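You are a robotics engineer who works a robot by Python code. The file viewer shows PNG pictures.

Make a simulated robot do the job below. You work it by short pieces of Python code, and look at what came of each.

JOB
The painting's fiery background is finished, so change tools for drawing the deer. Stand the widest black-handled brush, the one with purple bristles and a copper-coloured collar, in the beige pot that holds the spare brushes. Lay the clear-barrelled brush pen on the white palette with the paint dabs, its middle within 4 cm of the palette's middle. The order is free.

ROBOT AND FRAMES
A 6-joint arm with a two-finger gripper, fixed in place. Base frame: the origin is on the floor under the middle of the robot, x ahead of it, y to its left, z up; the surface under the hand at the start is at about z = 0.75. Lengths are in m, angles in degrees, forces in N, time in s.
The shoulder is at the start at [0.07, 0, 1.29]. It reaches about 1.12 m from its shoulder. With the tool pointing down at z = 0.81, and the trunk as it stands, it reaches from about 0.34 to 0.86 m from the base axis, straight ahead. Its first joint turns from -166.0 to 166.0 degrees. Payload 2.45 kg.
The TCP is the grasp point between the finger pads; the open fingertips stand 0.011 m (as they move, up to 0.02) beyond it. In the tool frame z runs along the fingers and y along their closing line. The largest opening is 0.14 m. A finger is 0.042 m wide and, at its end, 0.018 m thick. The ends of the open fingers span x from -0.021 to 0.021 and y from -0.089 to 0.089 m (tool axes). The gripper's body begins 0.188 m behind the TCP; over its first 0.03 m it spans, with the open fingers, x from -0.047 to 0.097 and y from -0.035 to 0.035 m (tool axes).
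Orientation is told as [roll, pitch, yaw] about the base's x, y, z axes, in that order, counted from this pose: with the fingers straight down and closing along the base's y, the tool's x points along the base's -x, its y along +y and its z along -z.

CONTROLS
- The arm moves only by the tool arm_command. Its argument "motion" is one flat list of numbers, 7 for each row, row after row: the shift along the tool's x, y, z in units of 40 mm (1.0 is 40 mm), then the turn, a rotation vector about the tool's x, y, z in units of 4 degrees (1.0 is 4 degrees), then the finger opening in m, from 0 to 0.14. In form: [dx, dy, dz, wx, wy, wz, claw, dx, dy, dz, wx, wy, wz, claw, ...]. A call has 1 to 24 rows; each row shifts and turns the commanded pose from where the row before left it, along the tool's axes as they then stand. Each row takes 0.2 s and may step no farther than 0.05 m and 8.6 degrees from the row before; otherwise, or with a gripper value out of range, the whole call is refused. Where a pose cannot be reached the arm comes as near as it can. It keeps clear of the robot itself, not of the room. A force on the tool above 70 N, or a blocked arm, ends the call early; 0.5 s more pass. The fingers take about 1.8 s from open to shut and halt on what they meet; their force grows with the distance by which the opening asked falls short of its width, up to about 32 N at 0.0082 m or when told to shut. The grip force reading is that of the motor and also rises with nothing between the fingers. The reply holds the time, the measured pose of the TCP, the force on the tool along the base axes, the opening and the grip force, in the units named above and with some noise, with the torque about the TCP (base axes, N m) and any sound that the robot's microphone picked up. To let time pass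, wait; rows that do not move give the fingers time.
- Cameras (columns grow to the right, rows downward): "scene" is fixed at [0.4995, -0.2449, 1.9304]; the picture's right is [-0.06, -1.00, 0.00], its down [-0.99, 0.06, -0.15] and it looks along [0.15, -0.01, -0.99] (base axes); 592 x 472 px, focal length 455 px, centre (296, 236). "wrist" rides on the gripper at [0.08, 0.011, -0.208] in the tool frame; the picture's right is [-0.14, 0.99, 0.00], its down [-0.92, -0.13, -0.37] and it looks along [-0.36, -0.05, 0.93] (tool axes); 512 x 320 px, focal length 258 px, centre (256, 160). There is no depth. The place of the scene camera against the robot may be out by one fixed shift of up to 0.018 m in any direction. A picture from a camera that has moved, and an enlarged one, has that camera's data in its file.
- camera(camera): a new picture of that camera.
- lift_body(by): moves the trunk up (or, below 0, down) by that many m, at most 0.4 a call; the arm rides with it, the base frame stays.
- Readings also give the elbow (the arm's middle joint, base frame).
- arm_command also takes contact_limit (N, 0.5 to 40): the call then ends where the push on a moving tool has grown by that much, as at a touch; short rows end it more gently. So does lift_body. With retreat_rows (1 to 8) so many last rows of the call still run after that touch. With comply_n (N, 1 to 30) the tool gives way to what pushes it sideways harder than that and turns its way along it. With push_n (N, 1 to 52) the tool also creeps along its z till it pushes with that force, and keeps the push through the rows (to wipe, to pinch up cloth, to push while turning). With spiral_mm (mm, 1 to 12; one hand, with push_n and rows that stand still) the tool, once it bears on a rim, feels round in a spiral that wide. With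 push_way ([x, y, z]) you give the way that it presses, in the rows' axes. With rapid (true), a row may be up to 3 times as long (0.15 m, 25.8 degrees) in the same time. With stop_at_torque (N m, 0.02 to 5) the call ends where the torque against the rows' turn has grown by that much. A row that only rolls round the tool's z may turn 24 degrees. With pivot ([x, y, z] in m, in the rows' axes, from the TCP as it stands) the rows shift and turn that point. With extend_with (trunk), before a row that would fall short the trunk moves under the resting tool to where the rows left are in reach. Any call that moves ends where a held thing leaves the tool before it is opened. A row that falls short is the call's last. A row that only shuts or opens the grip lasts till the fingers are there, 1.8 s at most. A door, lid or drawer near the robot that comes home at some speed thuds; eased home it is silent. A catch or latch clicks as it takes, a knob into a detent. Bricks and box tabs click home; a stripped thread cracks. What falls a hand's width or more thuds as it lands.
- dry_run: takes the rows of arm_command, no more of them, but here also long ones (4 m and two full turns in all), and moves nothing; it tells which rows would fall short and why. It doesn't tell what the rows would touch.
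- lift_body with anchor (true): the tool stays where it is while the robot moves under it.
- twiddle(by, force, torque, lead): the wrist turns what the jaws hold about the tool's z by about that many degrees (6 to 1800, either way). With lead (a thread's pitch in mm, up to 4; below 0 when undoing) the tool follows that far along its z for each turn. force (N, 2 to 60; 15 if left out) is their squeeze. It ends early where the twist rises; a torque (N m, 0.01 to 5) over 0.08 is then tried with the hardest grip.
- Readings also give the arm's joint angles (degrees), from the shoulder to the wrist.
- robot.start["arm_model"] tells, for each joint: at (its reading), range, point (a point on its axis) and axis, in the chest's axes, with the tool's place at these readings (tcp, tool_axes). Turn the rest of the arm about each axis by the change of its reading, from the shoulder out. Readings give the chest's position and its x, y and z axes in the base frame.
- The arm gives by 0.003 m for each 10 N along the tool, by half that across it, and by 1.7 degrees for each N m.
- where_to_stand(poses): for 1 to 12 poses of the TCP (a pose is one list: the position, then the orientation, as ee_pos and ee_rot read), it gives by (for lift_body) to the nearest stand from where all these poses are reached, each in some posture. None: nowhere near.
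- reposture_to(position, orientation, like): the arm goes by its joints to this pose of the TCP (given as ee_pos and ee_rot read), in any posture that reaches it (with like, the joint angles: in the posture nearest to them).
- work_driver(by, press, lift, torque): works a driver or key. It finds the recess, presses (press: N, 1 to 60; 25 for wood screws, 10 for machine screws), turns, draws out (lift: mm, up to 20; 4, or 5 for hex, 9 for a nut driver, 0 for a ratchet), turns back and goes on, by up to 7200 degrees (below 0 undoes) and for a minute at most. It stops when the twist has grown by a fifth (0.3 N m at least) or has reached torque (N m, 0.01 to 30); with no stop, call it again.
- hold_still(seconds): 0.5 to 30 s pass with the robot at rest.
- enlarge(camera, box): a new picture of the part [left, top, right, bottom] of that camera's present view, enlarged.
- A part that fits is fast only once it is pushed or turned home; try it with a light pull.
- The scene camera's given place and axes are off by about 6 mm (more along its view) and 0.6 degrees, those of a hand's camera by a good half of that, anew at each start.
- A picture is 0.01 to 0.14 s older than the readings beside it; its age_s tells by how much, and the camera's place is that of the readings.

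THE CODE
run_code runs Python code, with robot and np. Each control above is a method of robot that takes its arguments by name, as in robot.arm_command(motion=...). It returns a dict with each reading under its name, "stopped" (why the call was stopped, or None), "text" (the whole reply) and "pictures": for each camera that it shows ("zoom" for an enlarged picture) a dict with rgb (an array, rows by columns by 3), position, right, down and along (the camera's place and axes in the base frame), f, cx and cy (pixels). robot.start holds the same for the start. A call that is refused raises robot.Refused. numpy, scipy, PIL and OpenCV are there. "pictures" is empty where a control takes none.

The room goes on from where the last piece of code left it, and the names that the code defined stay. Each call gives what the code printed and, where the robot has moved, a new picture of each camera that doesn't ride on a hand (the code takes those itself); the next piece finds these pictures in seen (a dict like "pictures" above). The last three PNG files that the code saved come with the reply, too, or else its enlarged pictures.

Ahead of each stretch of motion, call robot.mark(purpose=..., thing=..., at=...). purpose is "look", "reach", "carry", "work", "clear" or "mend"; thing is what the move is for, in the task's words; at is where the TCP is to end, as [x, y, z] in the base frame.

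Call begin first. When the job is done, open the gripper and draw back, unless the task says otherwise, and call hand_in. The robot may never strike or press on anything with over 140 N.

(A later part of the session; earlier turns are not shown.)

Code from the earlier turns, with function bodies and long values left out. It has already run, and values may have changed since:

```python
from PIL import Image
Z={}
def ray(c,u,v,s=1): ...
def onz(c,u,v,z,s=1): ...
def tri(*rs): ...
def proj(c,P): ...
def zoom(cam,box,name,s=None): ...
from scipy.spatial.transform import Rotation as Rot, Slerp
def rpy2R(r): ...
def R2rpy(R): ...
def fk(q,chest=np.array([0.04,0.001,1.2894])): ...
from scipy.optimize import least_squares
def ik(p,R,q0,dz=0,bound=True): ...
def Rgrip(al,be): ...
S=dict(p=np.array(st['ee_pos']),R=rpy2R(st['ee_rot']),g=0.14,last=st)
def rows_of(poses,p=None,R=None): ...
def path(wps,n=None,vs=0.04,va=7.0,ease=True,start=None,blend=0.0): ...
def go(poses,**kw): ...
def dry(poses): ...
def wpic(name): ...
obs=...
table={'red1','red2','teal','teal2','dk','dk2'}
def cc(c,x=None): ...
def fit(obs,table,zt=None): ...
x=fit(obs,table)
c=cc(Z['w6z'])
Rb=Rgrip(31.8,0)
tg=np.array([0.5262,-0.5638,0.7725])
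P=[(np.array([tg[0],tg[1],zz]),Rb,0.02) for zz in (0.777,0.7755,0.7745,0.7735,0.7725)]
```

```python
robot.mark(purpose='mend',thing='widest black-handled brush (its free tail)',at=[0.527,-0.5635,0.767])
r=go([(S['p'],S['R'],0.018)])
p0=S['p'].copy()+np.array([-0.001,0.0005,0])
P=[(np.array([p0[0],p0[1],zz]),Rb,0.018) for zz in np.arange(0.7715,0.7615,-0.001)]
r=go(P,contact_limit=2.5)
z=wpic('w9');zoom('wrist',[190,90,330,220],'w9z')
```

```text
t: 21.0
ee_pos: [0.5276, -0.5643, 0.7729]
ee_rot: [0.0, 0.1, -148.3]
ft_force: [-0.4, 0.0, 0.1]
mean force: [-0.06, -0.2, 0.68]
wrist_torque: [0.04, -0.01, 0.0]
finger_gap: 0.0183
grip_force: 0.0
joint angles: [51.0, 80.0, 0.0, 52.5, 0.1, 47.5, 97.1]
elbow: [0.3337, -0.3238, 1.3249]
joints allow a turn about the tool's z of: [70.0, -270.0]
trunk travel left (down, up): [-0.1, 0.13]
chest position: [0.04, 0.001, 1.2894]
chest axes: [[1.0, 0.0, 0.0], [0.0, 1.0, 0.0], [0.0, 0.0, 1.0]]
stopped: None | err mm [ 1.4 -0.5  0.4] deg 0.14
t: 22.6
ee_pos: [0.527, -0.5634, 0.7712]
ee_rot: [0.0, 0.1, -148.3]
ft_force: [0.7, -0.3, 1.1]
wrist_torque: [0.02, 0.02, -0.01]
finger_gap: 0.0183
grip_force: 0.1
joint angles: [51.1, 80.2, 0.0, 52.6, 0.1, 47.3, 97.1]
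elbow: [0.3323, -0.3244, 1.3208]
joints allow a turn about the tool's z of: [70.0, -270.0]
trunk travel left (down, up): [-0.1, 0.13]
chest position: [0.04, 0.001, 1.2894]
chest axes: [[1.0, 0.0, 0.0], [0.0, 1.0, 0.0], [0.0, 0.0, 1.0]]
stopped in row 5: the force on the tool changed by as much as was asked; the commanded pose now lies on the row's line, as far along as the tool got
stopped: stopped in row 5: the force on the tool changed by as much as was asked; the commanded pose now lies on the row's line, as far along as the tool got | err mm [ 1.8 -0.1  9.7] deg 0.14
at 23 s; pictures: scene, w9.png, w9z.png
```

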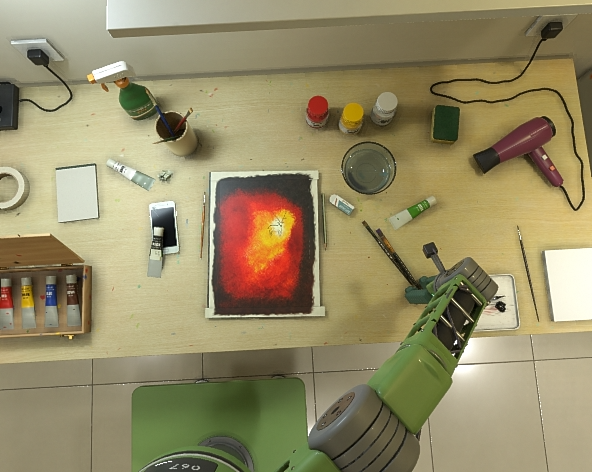

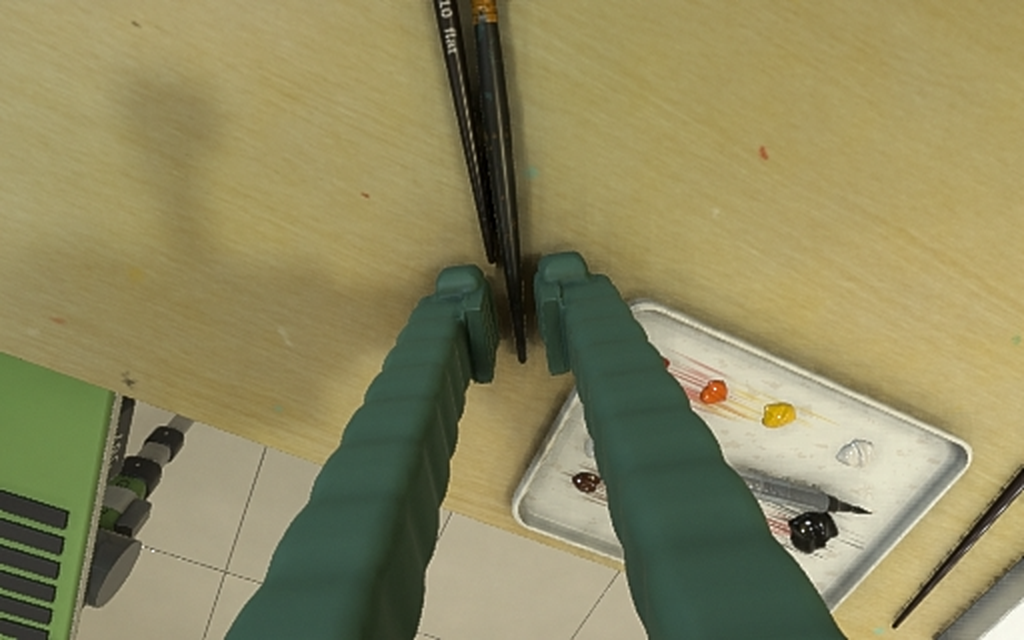

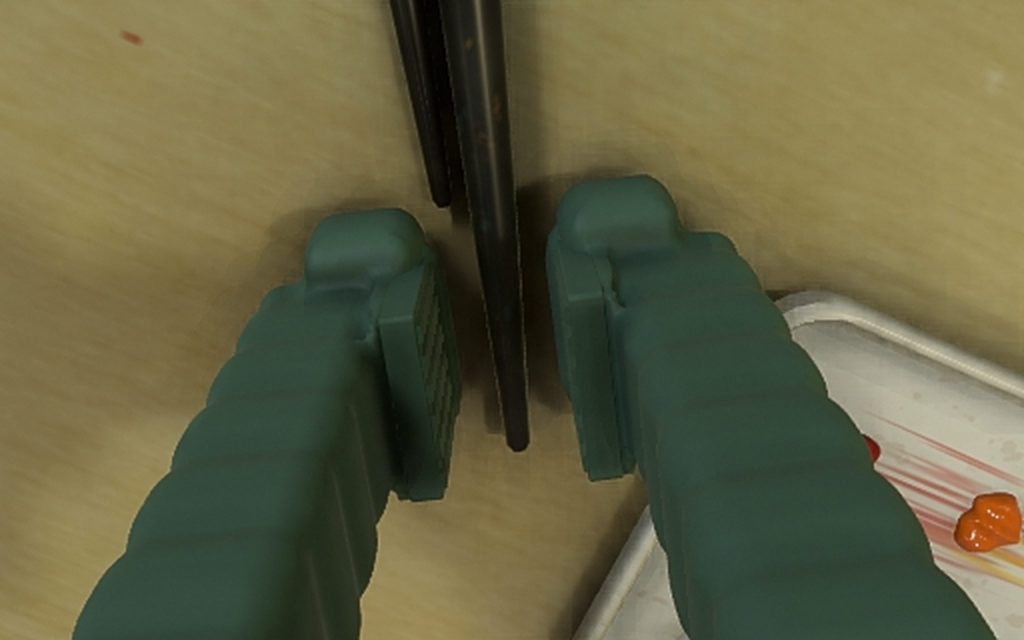

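```python
z=zoom('wrist',[215,125,295,195],'w9zz')
im=z['rgb'].astype(float)/255
Image.fromarray((np.clip(im*2.2,0,1)**0.8*255).astype(np.uint8)).resize((1280,800),Image.LANCZOS).save('w9zz.png')
im=Z['w8z']['rgb'].astype(float)/255
Image.fromarray((np.clip(im[70:270,170:350]*2.4,0,1)**0.8*255).astype(np.uint8)).resize((900,1000),Image.LANCZOS).save('w8b.png')
zoom('scene',[395,265,455,315],'sf',2)
Rt=rpy2R(S['last']['ee_rot']);pt=np.array(S['last']['ee_pos'])
for uv,xx in [((411,322),.015),((443,497),-.015),((430,260),.015),((461,400),-.015),((445,280),.0075),((460,375),-.0075)]:
    o,d=ray(Z['w9z'],*uv,2); o=Rt.T@(o-pt); d=Rt.T@d
    print(uv,np.round(o+d*(xx-o[0])/d[0],4))
```

```text
(411, 322) [ 0.015  -0.0099 -0.0269]
(443, 497) [-0.015  -0.0095 -0.0273]
(430, 260) [ 0.015  -0.0084  0.003 ]
(461, 400) [-0.015  -0.0075  0.0099]
(445, 280) [ 0.0075 -0.0073  0.0137]
(460, 375) [-0.0075 -0.0065  0.004 ]
at 23 s; pictures: w9zz.png, w8b.png, sf.png
```

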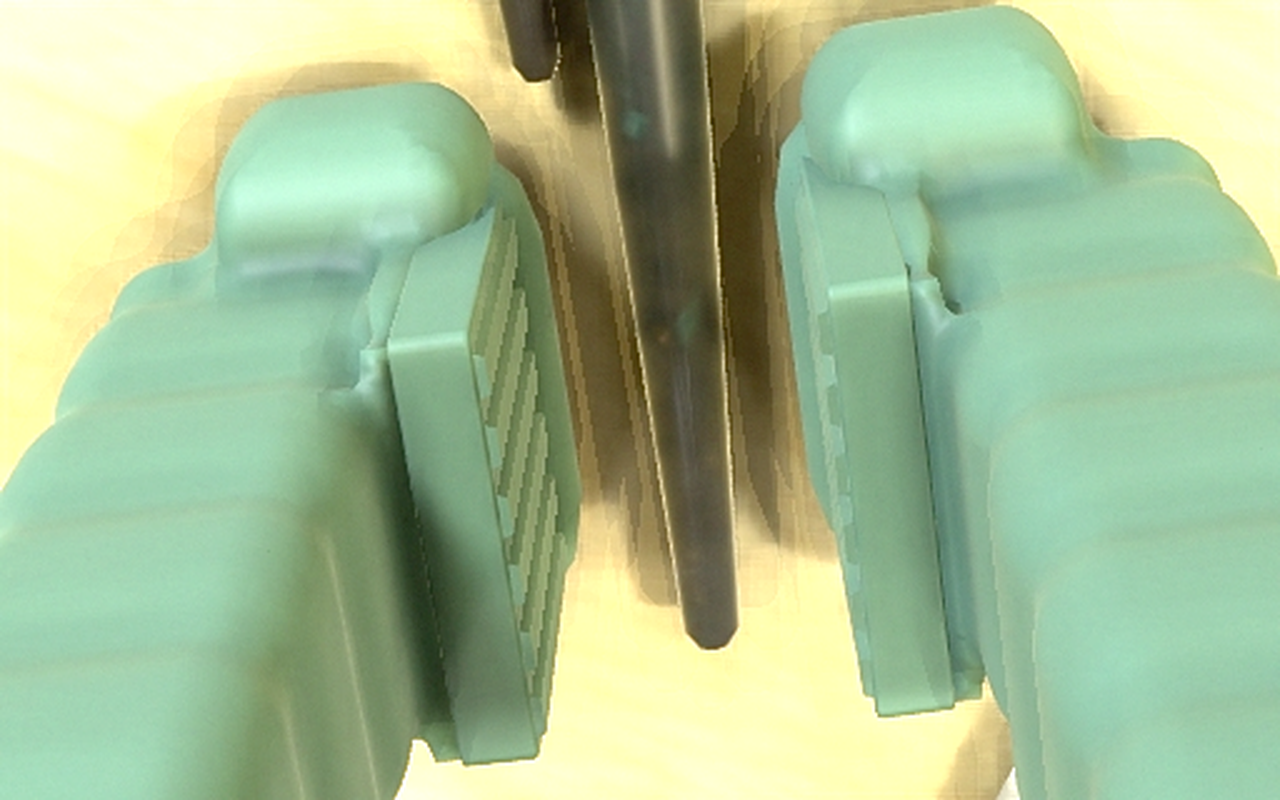

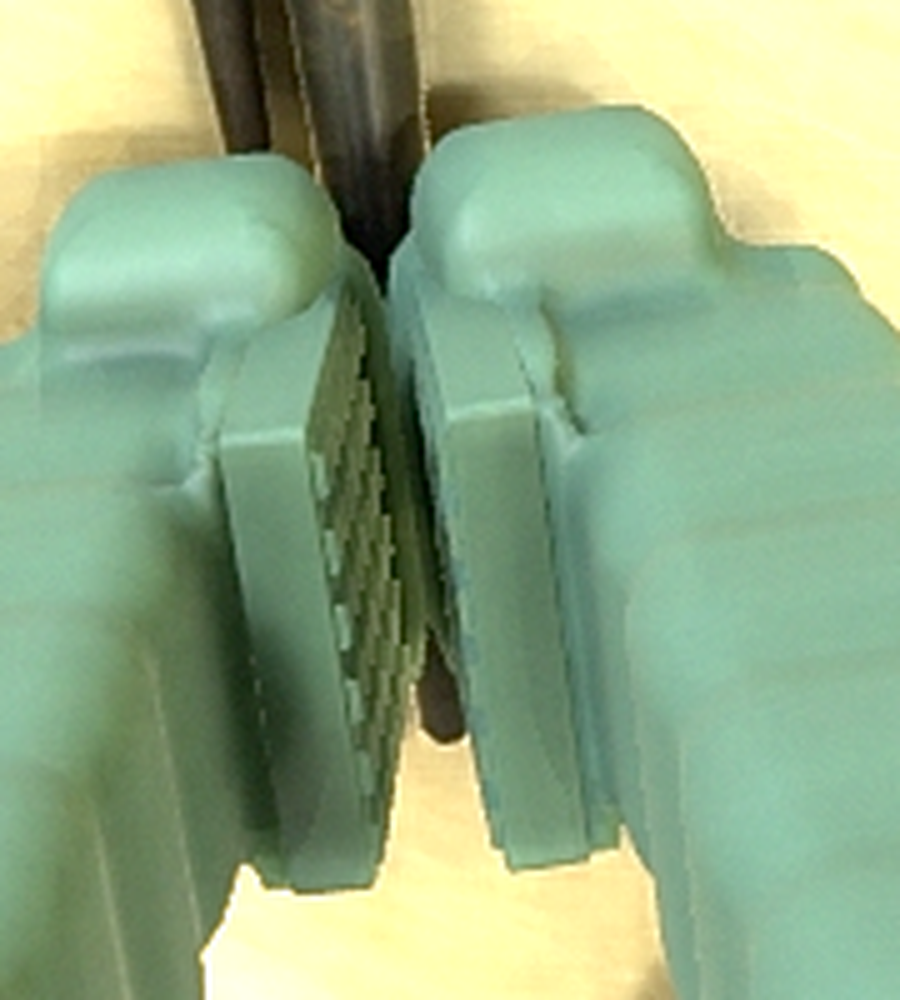

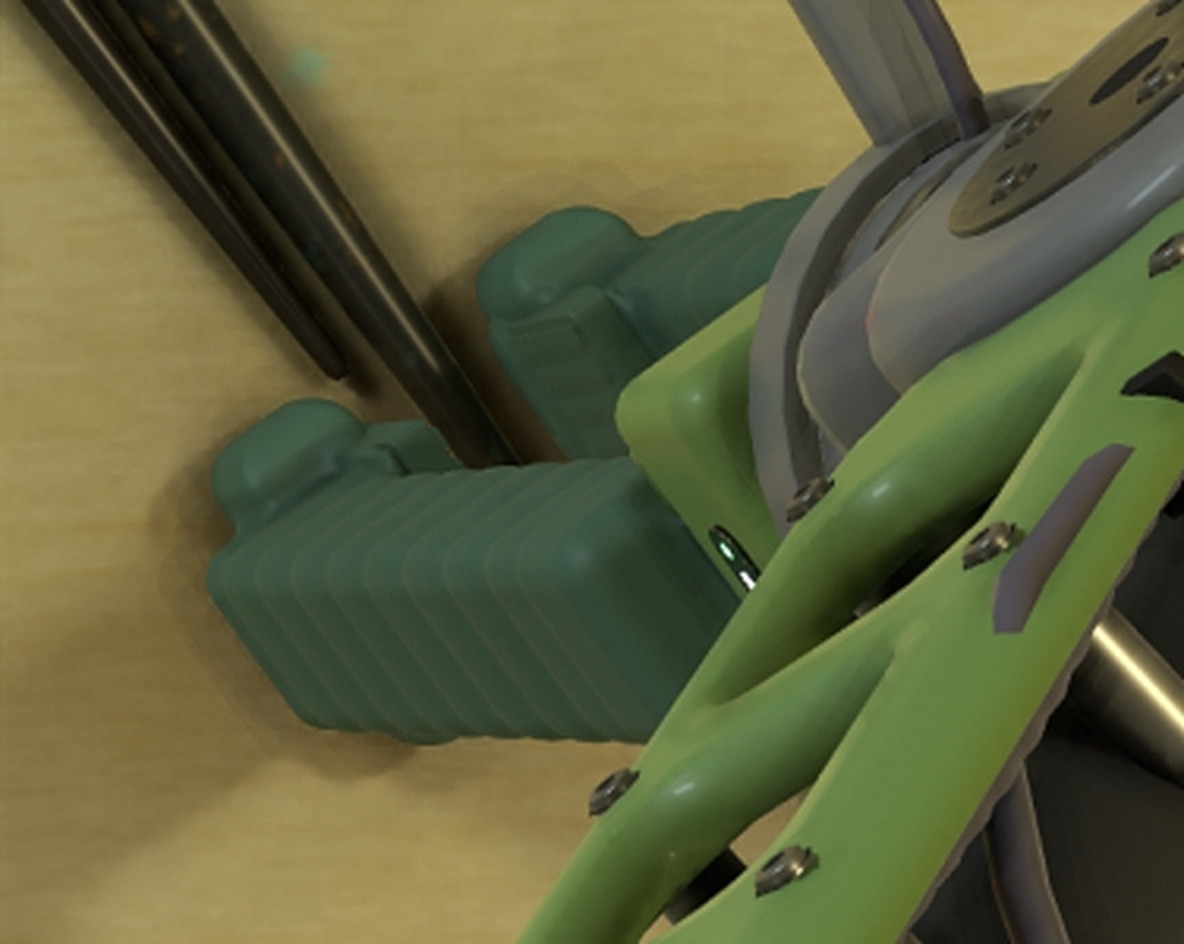

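```python
from PIL import ImageDraw
z=Z['w9zz'];im=Image.fromarray((np.clip(z['rgb']/255*2.2,0,1)**0.8*255).astype(np.uint8)).resize((1280,800),Image.LANCZOS);D=ImageDraw.Draw(im)
def pj(t,c=z,s=2.5): return tuple((proj(c,pt+Rt@np.array(t))+.5)*s-.5)
for sg in(-1,1):
    for zz,col in[(-0.027,'red'),(0.003,'orange'),(0.011,'blue'),(0.02,'magenta')]:
        y=sg*(0.009+(0.015-zz)*0.05)
        D.line([pj([.015,y,zz]),pj([-.015,y,zz])],fill=col,width=1)
        for xx in(.015,-.015):
            u,v=pj([xx,y,zz]);D.ellipse([u-3,v-3,u+3,v+3],fill=col)
    D.line([pj([.021*np.cos(a),sg*.018,.021*np.sin(a)]) for a in np.linspace(0,2*np.pi,60)],fill='black')
im.save('ov.png')
im=Z['wf1']['rgb']/255
Image.fromarray((np.clip(im[30:300,160:360]*2.6,0,1)**0.8*255).astype(np.uint8)).resize((800,1080),Image.LANCZOS).save('wf1b.png')
```

```text
at 23 s; pictures: ov.png, wf1b.png
```

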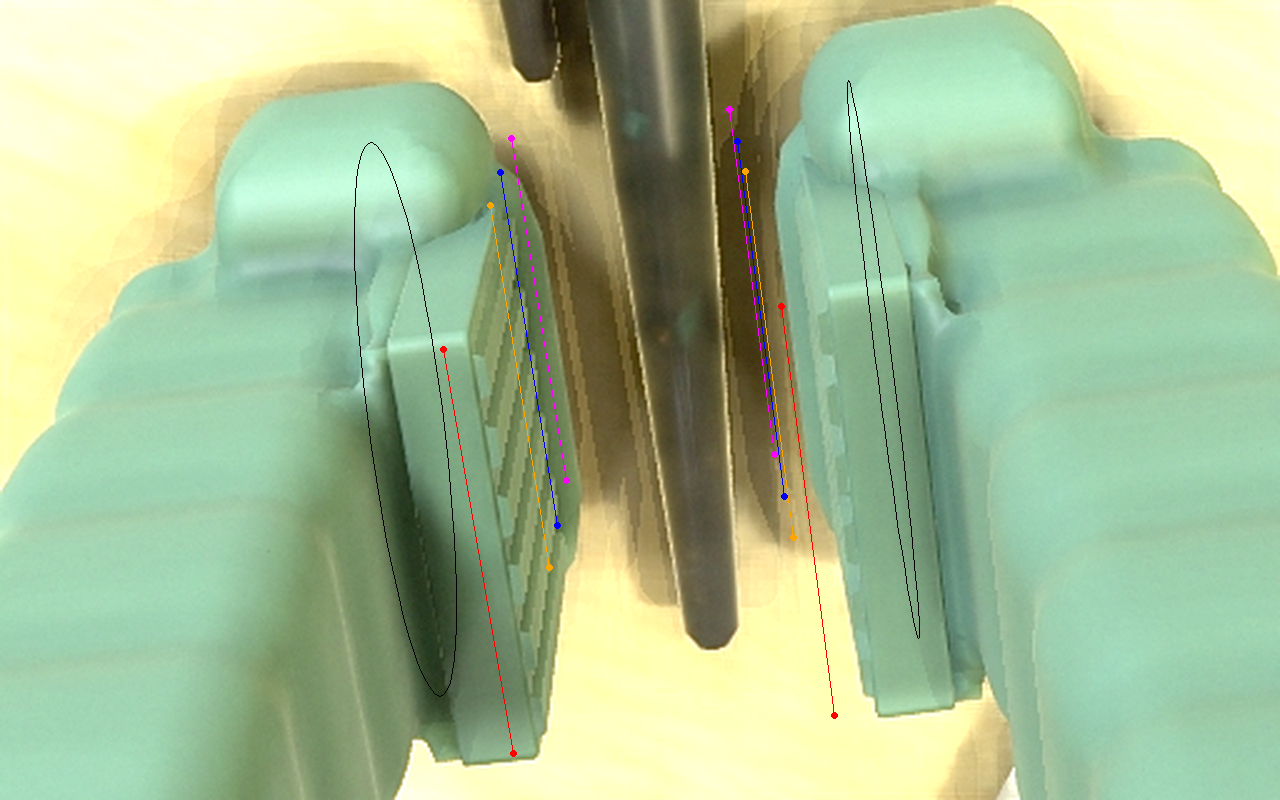

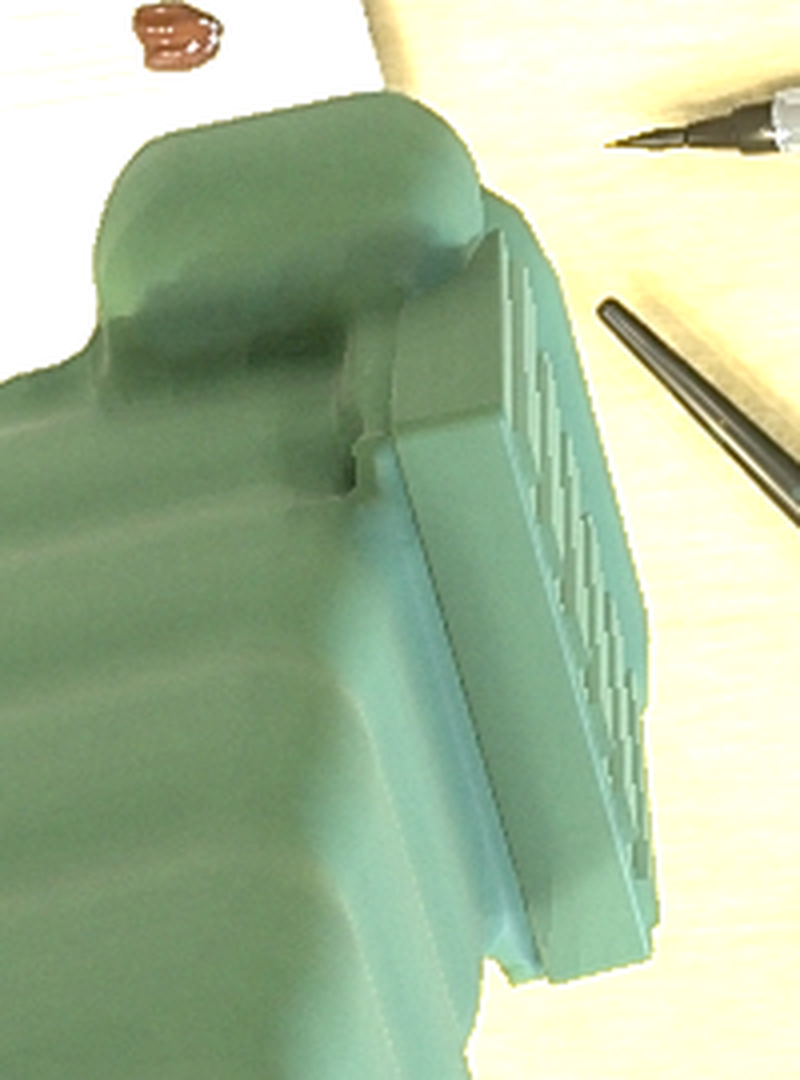

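```python
p0=S['p']+np.array([0,0,-0.0008])
r=go([(p0,S['R'],0.003),(p0,S['R'],0.003)])
z=wpic('w10');zoom('wrist',[190,90,330,220],'w10z')
```

```text
t: 23.5
ee_pos: [0.5264, -0.5632, 0.7707]
ee_rot: [0.1, 0.1, -148.3]
ft_force: [0.1, -0.2, 3.2]
wrist_torque: [0.01, -0.05, 0.0]
finger_gap: 0.0048
grip_force: 11.0
joint angles: [51.0, 80.1, 0.0, 52.8, 0.1, 47.1, 97.1]
elbow: [0.3316, -0.3218, 1.3203]
joints allow a turn about the tool's z of: [70.0, -270.0]
trunk travel left (down, up): [-0.1, 0.13]
chest position: [0.0399, 0.0011, 1.2894]
chest axes: [[1.0, 0.0, 0.0001], [0.0, 1.0, -0.0001], [-0.0001, 0.0001, 1.0]]
stopped: None | err mm [-0.6  0.2  0.3] deg 0.1
at 24 s; pictures: scene, w10.png, w10z.png
```

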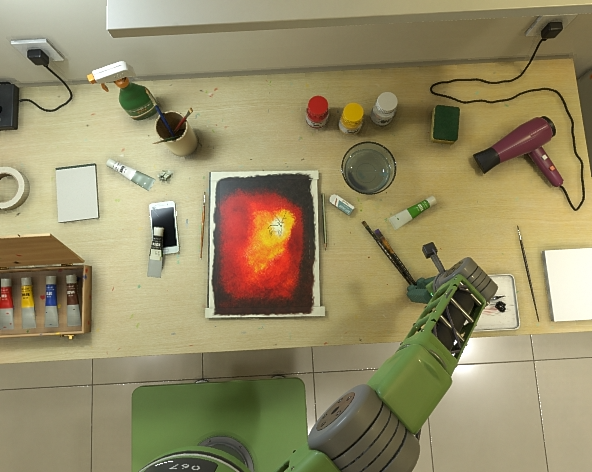

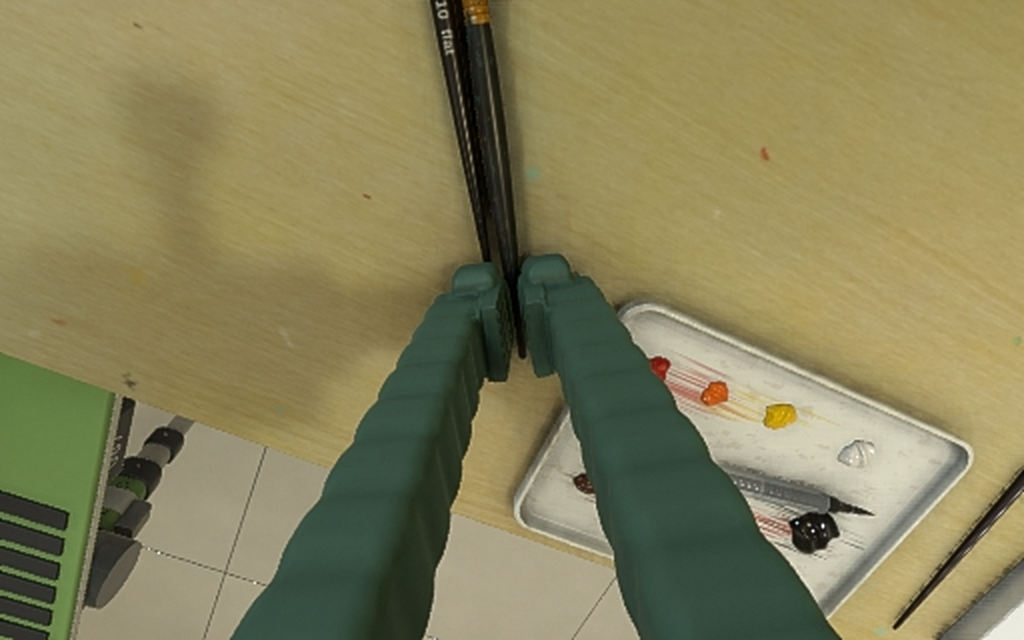

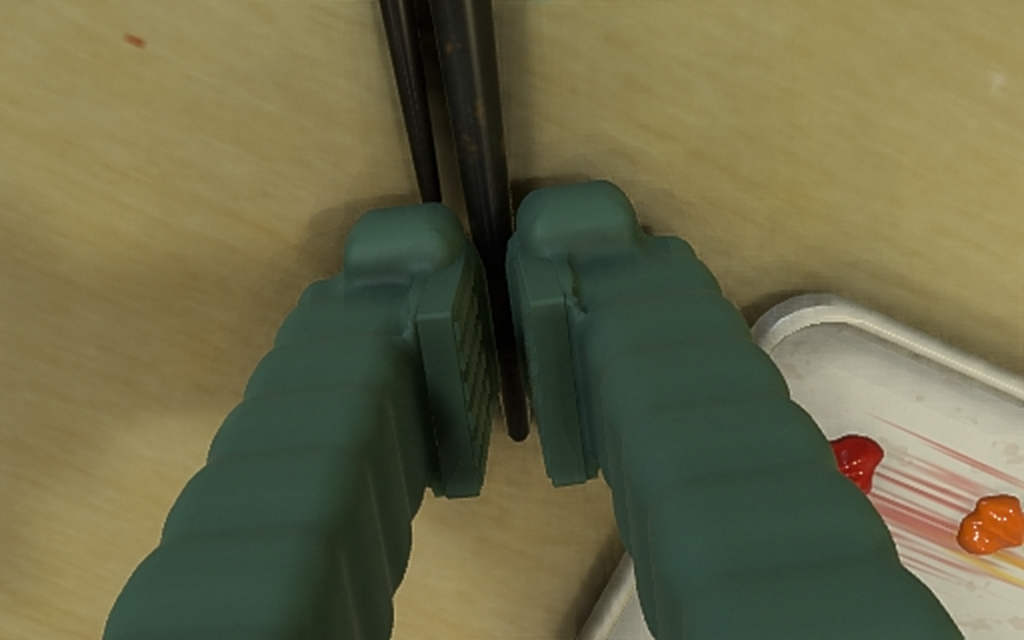

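```python
robot.mark(purpose='carry',thing='widest black-handled brush (clear of the brush beside it)',at=[0.485,-0.545,0.772])
p0=S['p'].copy();nr=np.array([0.527,-0.85,0])
P=[(p0+nr*a+np.array([0,0,b]),S['R'],0.003) for a,b in[(0.0005,0.003),(0.0015,0.009),(0.002,0.018),(0.002,0.026),(0.002,0.030)]]
r=go(P)
z=wpic('w11');zoom('wrist',[170,0,350,220],'w11z');zoom('scene',[355,210,455,310],'s11',2)
```

```text
t: 24.9
ee_pos: [0.5275, -0.5638, 0.8001]
ee_rot: [0.1, 0.1, -148.3]
ft_force: [-0.6, 0.1, 0.5]
wrist_torque: [0.03, 0.03, 0.0]
finger_gap: 0.0037
grip_force: 0.0
joint angles: [51.1, 76.8, 0.0, 55.0, 0.1, 48.1, 97.1]
elbow: [0.3286, -0.3229, 1.3449]
joints allow a turn about the tool's z of: [70.0, -270.0]
trunk travel left (down, up): [-0.1, 0.13]
chest position: [0.0399, 0.0011, 1.2894]
chest axes: [[1.0, 0.0, 0.0001], [0.0, 1.0, -0.0001], [-0.0001, 0.0001, 1.0]]
stopped: None | err mm [-0.6  1.3 -0.3] deg 0.1
at 25 s; pictures: scene, w11.png, w11z.png, s11.png
```

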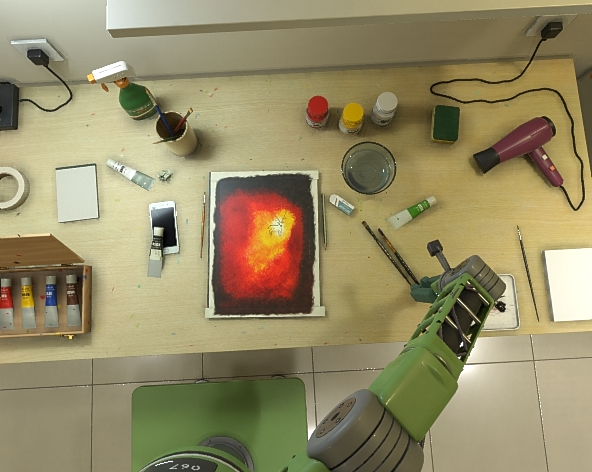

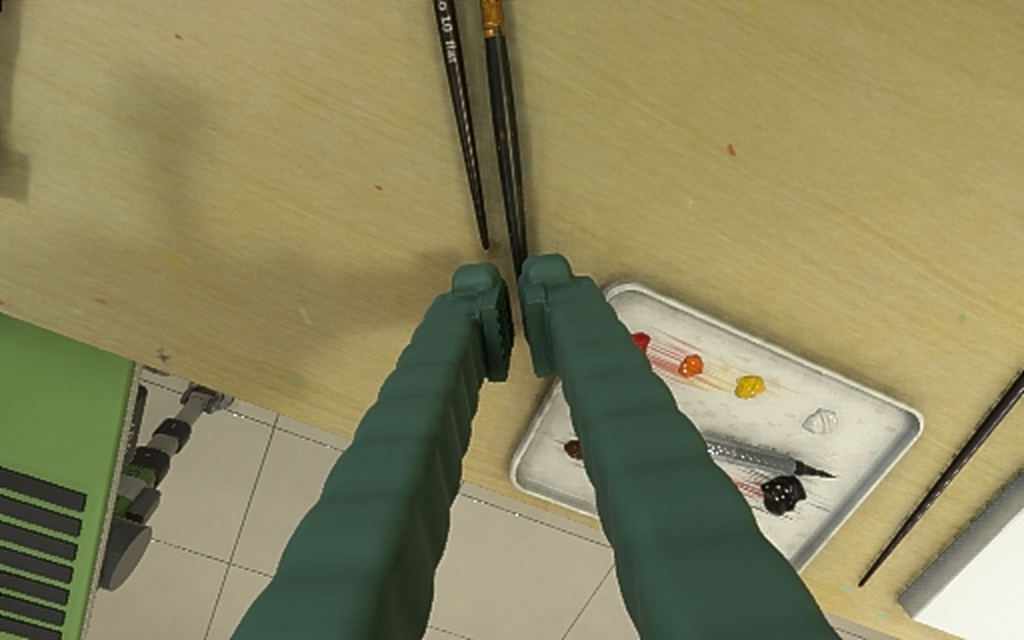

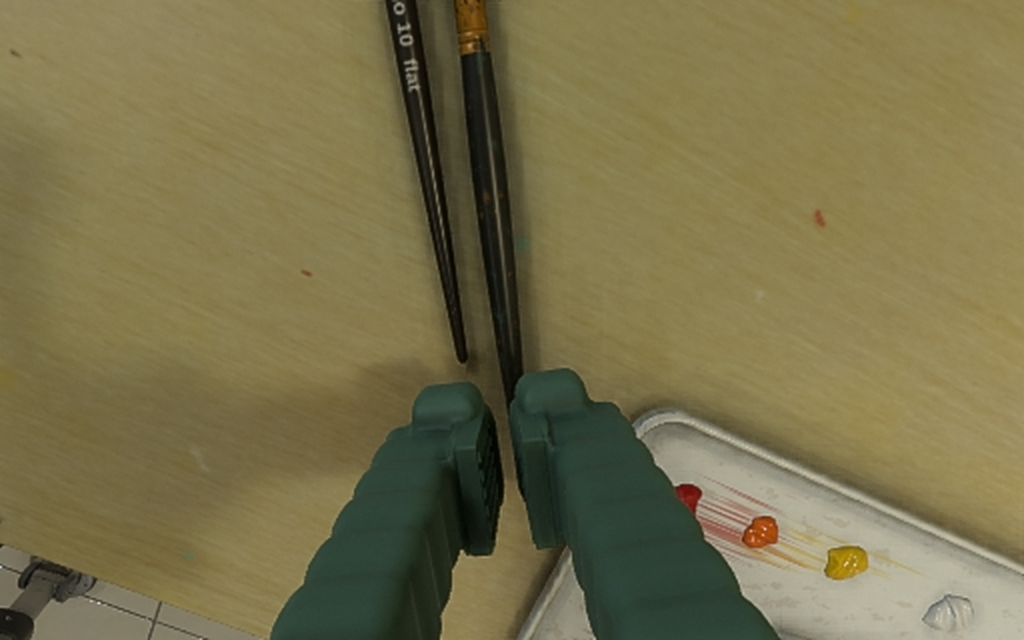

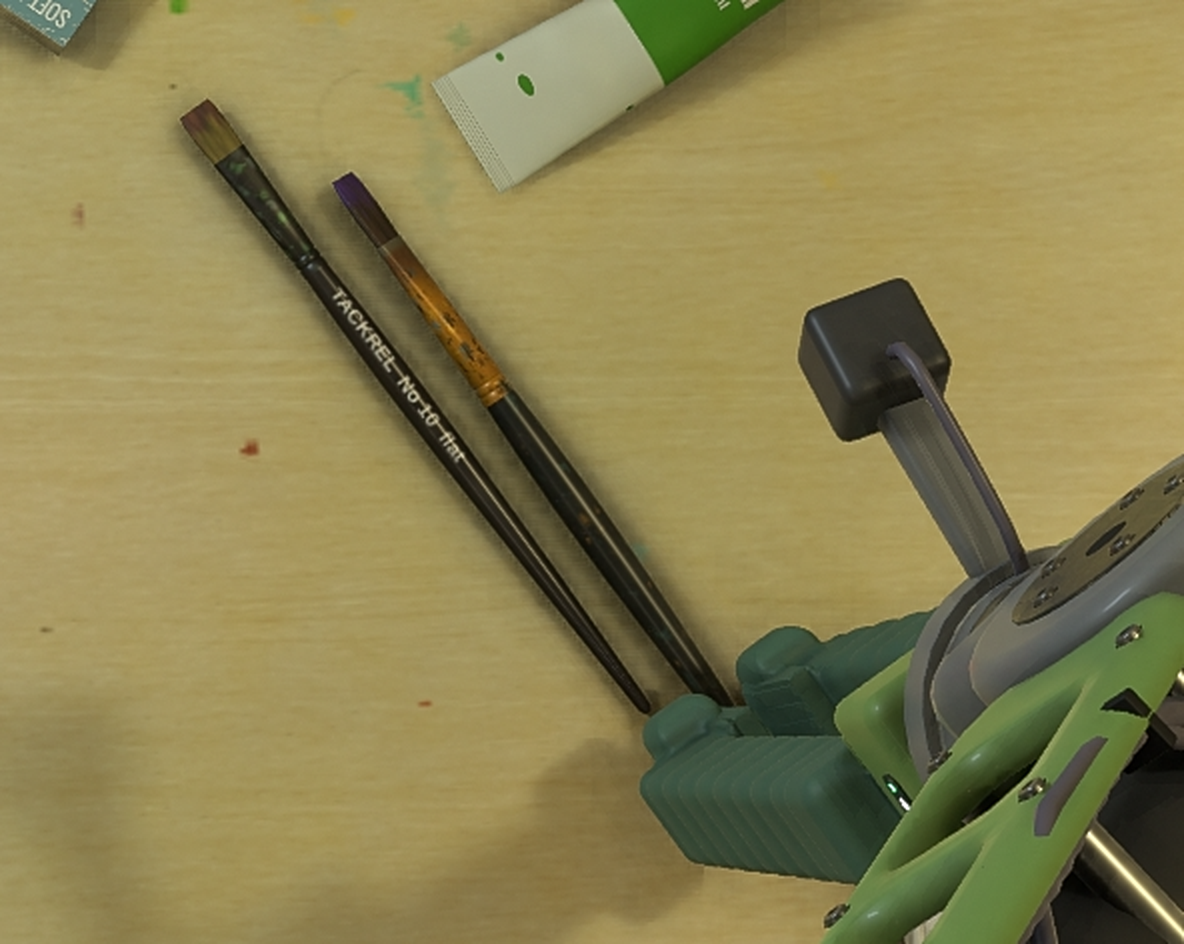

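```python
SC={'br':1,'pen':1,'pal':1,'s11':2,'pot':1}
obs['red1']+=[('br',149,247),('s11',250,448)];obs['red2']+=[('br',236,375),('s11',425,704),('w11z',307,273)];obs['teal']+=[('br',342,300)];obs['teal2']+=[('pen',229,397),('w11z',189,557)]
obs['dk']+=[('s11',173,87)];obs['black']+=[('pal',407,260)];obs['brown']+=[('pal',143,322)];obs['white']+=[('pal',377,150)];obs['pentip']+=[('pen',442,262)];obs['bend']+=[('br',421,440)]
obs['dark']=[('wbr',872,170),('br',47,339),('s11',46,630),('w11z',15,53),('w6z',86,51)];table.add('dark')
obs['red3']=[('br',489,206),('w6z',787,203),('w11z',819,218)];table.add('red3')
obs['ring']=[('s11',497,400),('w11z',476,52)]
obs['n10e2']=[('s11',647,710),('w11z',463,359)]
def iss(n): return abs(Z[n]['position'][2]-1.9304)<1e-3
def cam(n,x=None):
    x=XC if x is None else x
    return cc(Z[n],x[6:12] if iss(n) else x[:6])
def fit2(obs,table):
    keys=list(obs)
    P0=np.array([tri(*[ray(Z[a],u,v,SC.get(a,2)) for a,u,v in obs[k]])[0] for k in keys])
    def f(x):
        res=list(x[:3]/0.003)+list(x[3:6]/0.005)+list(x[6:9]/0.012)+list(x[9:12]/0.008)+[(x[12]-0.751)/0.001];P=x[13:].reshape(-1,3)
        for k,p in zip(keys,P):
            for a,u,v in obs[k]:
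                o,d=ray(cam(a,x),u,v,SC.get(a,2));w=p-o;e=w-d*(w@d);res+=list(e/(0.0005 if iss(a) else 0.0003+0.0015*np.linalg.norm(w)))
            if k in table: res.append((p[2]-x[12])/0.0002)
        return np.array(res)
    s=least_squares(f,np.r_[np.zeros(12),.751,P0.ravel()])
    print('wrist',s.x[:3],np.degrees(s.x[3:6]),'scene',s.x[6:9],np.degrees(s.x[9:12]),'table',s.x[12],'cost',s.cost)
    PT=dict(zip(keys,s.x[13:].reshape(-1,3)))
    for k in PT:print(k,PT[k])
    return s.x[:13],PT
XC,PT=fit2(obs,table);ZT=XC[12]
c=cam('w11z')
print('wide')
for v,(a,b) in {5:(455,486),58:(462,492),120:(468,501),200:(477,510),280:(488,517),360:(499,522)}.items():
    A=onz(c,a,v,ZT+.006,2);B=onz(c,b,v,ZT+.006,2);print((A+B)/2,np.linalg.norm(A-B))
print('no10')
for v,(a,b) in {5:(387,415),58:(397,423),120:(410,433),200:(426,445),280:(443,457),355:(457,467)}.items():
    A=onz(c,a,v,ZT+.004,2);B=onz(c,b,v,ZT+.004,2);print((A+B)/2,np.linalg.norm(A-B))
c=cam('s11')
for k,(u,v,h) in dict(tip=(343,178,.005),fend=(390,244,.005),ring=(497,400,.006),h2=(600,535,.006),h3=(712,697,.006),tube=(503,190,.002),tube2=(434,83,.002),n10a=(195,108,.003),n10b=(312,262,.004),n10c=(440,435,.004)).items(): print(k,onz(c,u,v,ZT+h,2))
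```

```text
wrist [-0.0017 -0.0022  0.0005] [-0.1331  0.0593 -0.0914] scene [ 0.0045 -0.0065  0.0102] [ 0.229  -0.1936 -0.3643] table 0.7511728438621731 cost 22.419015027711723
red1 [ 0.619  -0.4418  0.7512]
red2 [ 0.5467 -0.4835  0.7512]
teal [ 0.5841 -0.5447  0.7512]
teal2 [ 0.427  -0.4762  0.7512]
dk [ 0.7205 -0.4284  0.7512]
dk2 [ 0.667  -0.4932  0.7512]
pc2 [ 0.69   -0.4686  0.7555]
pentip [ 0.479  -0.5705  0.7592]
bend [ 0.5064 -0.5768  0.7607]
black [ 0.4739 -0.7634  0.7564]
brown [ 0.4523 -0.6372  0.7547]
white [ 0.5257 -0.7562  0.7545]
n10e [ 0.5433 -0.5441  0.7548]
ferr [ 0.6249 -0.5025  0.7613]
dark [ 0.5724 -0.3826  0.7511]
red3 [ 0.6307 -0.63    0.7512]
ring [ 0.6285 -0.5103  0.7512]
n10e2 [ 0.5415 -0.5431  0.7523]
wide
[ 0.6387 -0.5046  0.7572] 0.008909356475325144
[ 0.6271 -0.5116  0.7572] 0.008820936081380622
[ 0.6128 -0.5203  0.7572] 0.009972245912251815
[ 0.5931 -0.532   0.7572] 0.0103424829256871
[ 0.5718 -0.5446  0.7572] 0.009439299364157445
[ 0.5487 -0.5579  0.7572] 0.007786538812756194
no10
[ 0.6308 -0.486   0.7552] 0.008109343669508698
[ 0.6192 -0.4933  0.7552] 0.0077039170218915235
[ 0.6051 -0.5027  0.7552] 0.0070041596888046394
[ 0.5856 -0.5153  0.7552] 0.0060009397864867605
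[ 0.5646 -0.529   0.7552] 0.004592315575289752
[ 0.5431 -0.5423  0.7552] 0.0034032764093877474
tip [ 0.6913 -0.4724  0.7562]
fend [ 0.6723 -0.4837  0.7562]
ring [ 0.6276 -0.5089  0.7572]
h2 [ 0.5893 -0.5335  0.7572]
h3 [ 0.5439 -0.5595  0.7572]
tube [ 0.6859 -0.5167  0.7532]
tube2 [ 0.7169 -0.5004  0.7532]
n10a [ 0.7135 -0.4337  0.7542]
n10b [ 0.6687 -0.4621  0.7552]
n10c [ 0.6191 -0.493   0.7552]
at 25 s; pictures: none, as the robot has not moved
```

```python
AL=30.8;h=np.array([np.cos(np.radians(AL)),np.sin(np.radians(AL)),0]);nr=np.array([h[1],-h[0],0])
tail=np.array([0.6273,-0.5108,0])-0.140*h;print(tail)
qn=S['last']['joint angles']
for s in(0.115,0.13):
  for lat in(0.003,0.010):
    for be in(15,20,25):
        p=tail+s*h+lat*nr+[0,0,.771]
        q,e=ik(p,Rgrip(AL,be),qn,-0.1);print(s,lat,be,np.round(q,1),round(e,4))
c=cam('pot')
print('base',onz(c,308,362,ZT),onz(c,378,293,ZT))
for hh in(.10,.11,.12):print(hh,onz(c,254,218,ZT+hh))
for psi in(30,45,60):
    for pd in(10,20):
        zt=np.array([np.cos(np.radians(psi))*np.cos(np.radians(pd)),np.sin(np.radians(psi))*np.cos(np.radians(pd)),-np.sin(np.radians(pd))])
        R=Rgrip(psi+180,90-pd);R=R@Rot.from_euler('z',180,degrees=True).as_matrix()
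        for q0_ in([10,60,0,80,120,70,40],[10,60,0,80,-50,-60,150]):
            q,e=ik(np.array([.955,.015,.90]),R,q0_,-0.1);print(psi,pd,np.round(R[:,0],2),np.round(q,1),round(e,4))
```

```text
[ 0.507  -0.5825  0.    ]
0.115 0.003 15 [ 38.5  80.7   0.   36.  -15.   69.4 116.7] 0.0
0.115 0.003 20 [ 36.7  85.5   0.   27.  -19.   76.1 118.5] 0.0
0.115 0.003 25 [ 35.   93.6   0.   11.5 -22.8  85.4 118. ] 0.013
0.115 0.01 15 [ 38.7  83.    0.   31.1 -14.8  71.8 115.8] 0.0
0.115 0.01 20 [ 36.9  90.2   0.   17.1 -18.7  81.  116.6] 0.0
0.115 0.01 25 [ 35.2  93.6   0.   11.5 -22.8  84.3 117.8] 0.0318
0.13 0.003 15 [ 37.5  82.6   0.   32.  -14.7  71.6 117.1] 0.0
0.13 0.003 20 [ 35.7  89.5   0.   18.7 -18.5  80.6 117.9] 0.0
0.13 0.003 25 [ 34.   93.6   0.   11.5 -22.6  84.8 118.9] 0.0314
0.13 0.01 15 [ 37.7  85.4   0.   26.  -14.5  74.7 116.1] 0.0
0.13 0.01 20 [ 35.9  92.9   0.   11.5 -18.4  83.4 116.5] 0.0142
0.13 0.01 25 [ 34.3  93.5   0.   11.5 -22.7  83.7 118.6] 0.0501
base [0.9173 0.0333 0.7512] [ 0.9559 -0.0073  0.7512]
0.1 [0.9623 0.0358 0.8512]
0.11 [0.9581 0.0331 0.8612]
0.12 [0.9538 0.0305 0.8712]
30 10 [0.15 0.09 0.98] [ 13.2  72.9   0.   78.4 129.   60.2  22.2] 0.0
30 10 [0.15 0.09 0.98] [  7.2  70.6   0.   88.1 -26.4 -62.1 172. ] 0.3578
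30 20 [0.3  0.17 0.94] [ 12.3  67.4   0.   80.1 122.5  48.6  28.8] 0.0
30 20 [0.3  0.17 0.94] [  5.3  64.9   0.   90.8 -23.5 -49.6 172. ] 0.355
45 10 [0.12 0.12 0.98] [ 17.5  79.8   0.   60.1 105.1  64.8  39.1] 0.0
45 10 [0.12 0.12 0.98] [ 10.9  72.4   0.   83.7 -39.9 -63.1 172. ] 0.5032
45 20 [0.24 0.24 0.94] [16.5 74.2  0.  63.1 96.8 56.2 45.8] 0.0
45 20 [0.24 0.24 0.94] [  9.3  67.1   0.   87.2 -38.3 -52.9 172. ] 0.4955
60 10 [0.09 0.15 0.98] [ 19.6 101.3   0.   11.5  84.7  76.1  68.7] 0.0087
60 10 [0.09 0.15 0.98] [ 13.6  74.    0.   78.7 -51.4 -63.6 172. ] 0.6609
60 20 [0.17 0.3  0.94] [18.5 89.6  0.  28.1 76.8 71.1 66.6] 0.0
60 20 [0.17 0.3  0.94] [ 12.3  69.3   0.   82.3 -51.3 -55.1 172. ] 0.6417
at 25 s; pictures: none, as the robot has not moved
```

```python
Rg=Rgrip(AL,20);sg=0.118
def gpos(lat,z,s=None): return tail+(sg if s is None else s)*h+lat*nr+np.array([0,0,z])
robot.mark(purpose='mend',thing='widest black-handled brush (grip at its thick part)',at=gpos(0.009,0.771).tolist())
r=robot.lift_body(by=-0.1,anchor=True);print(r['text']);S['last']=r
S['p']=np.array(r['ee_pos']);S['R']=rpy2R(r['ee_rot'])
P=path([(gpos(0.005,0.803),Rg,0.016),(gpos(0.005,0.787),Rg,0.016)],vs=0.025,va=5,blend=0.6)
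P=[(a,b,0.016) for a,b,c in P];print(len(P))
dry(P+[(gpos(0.008,0.775),Rg,0.016),(gpos(0.010,0.770),Rg,0.016)])
```

```text
t: 26.3
ee_pos: [0.5284, -0.5656, 0.8]
ee_rot: [0.2, 0.1, -148.2]
ft_force: [0.6, 0.6, -1.0]
wrist_torque: [0.01, 0.0, -0.04]
finger_gap: 0.0019
grip_force: 0.1
joint angles: [51.1, 72.5, 0.0, 58.1, 0.1, 49.2, 97.1]
elbow: [0.3292, -0.3191, 1.338]
trunk travel left (down, up): [-0.064, 0.166]
chest position: [0.04, 0.0, 1.2539]
chest axes: [[1.0, 0.0, 0.0001], [0.0, 1.0, 0.0], [-0.0001, 0.0, 1.0]]
stopped: the held thing left the tool; the commanded pose is now the measured one
7
would fall short: row 8, 9 (row 8: the arm is stretched; short by 0.013 m and 0.0 degrees; the last pose is in reach with the trunk moved by -0.05 m; with extend_with the robot looks for a place from which the rows are in reach)
at 26 s; pictures: scene
```

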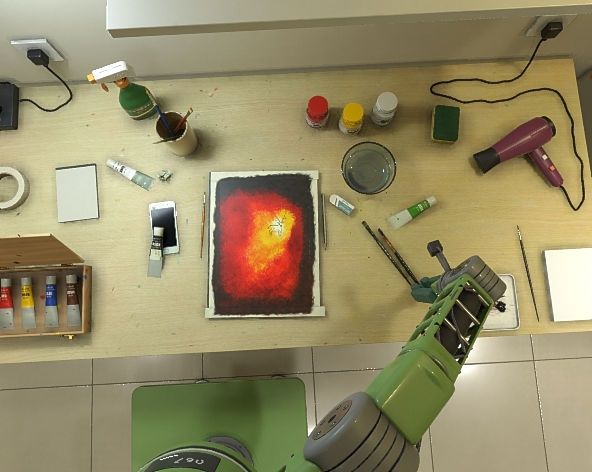

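```python
r=robot.lift_body(by=-0.064,anchor=True);print(r['text']);S['last']=r
S['p']=np.array(r['ee_pos']);S['R']=rpy2R(r['ee_rot'])
P=path([(gpos(0.005,0.803),Rg,0.016),(gpos(0.005,0.787),Rg,0.016)],vs=0.025,va=5,blend=0.6)
P=[(a,b,0.016) for a,b,c in P]
t=robot.dry_run(motion=rows_of(P+[(gpos(0.008,0.775),Rg,0.016),(gpos(0.010,0.770),Rg,0.016)]))['text'];print(t)
if 'every row' in t:
    r=go(P)
    z=wpic('w12');zoom('wrist',[190,60,330,220],'w12z');zoom('scene',[365,220,425,280],'s12',2)
```

```text
t: 28.0
ee_pos: [0.5285, -0.5653, 0.8001]
ee_rot: [0.2, 0.1, -148.2]
ft_force: [0.4, -0.9, -0.3]
wrist_torque: [0.04, 0.01, -0.02]
finger_gap: 0.0019
grip_force: 0.1
joint angles: [51.1, 66.2, 0.0, 61.3, 0.1, 52.3, 97.1]
elbow: [0.319, -0.3082, 1.3238]
trunk travel left (down, up): [0.0, 0.23]
chest position: [0.0393, -0.0, 1.1915]
chest axes: [[1.0, 0.0, -0.0001], [0.0, 1.0, 0.0], [0.0001, 0.0, 1.0]]
every row is in reach
t: 29.9
ee_pos: [0.61, -0.5262, 0.7869]
ee_rot: [-0.1, -20.1, -149.4]
ft_force: [-0.4, -0.7, 0.1]
wrist_torque: [-0.02, 0.03, 0.01]
finger_gap: 0.0159
grip_force: 0.0
joint angles: [36.5, 84.6, 0.0, 27.0, -19.0, 77.2, 118.5]
elbow: [0.4066, -0.2483, 1.1901]
joints allow a turn about the tool's z of: [50.0, -290.0]
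trunk travel left (down, up): [0.0, 0.23]
chest position: [0.0393, -0.0, 1.1915]
chest axes: [[1.0, 0.0001, -0.0001], [-0.0001, 1.0, 0.0], [0.0001, 0.0, 1.0]]
stopped: None | err mm [-1.   0.2 -0.1] deg 0.27
at 30 s; pictures: scene, w12.png, w12z.png, s12.png
```

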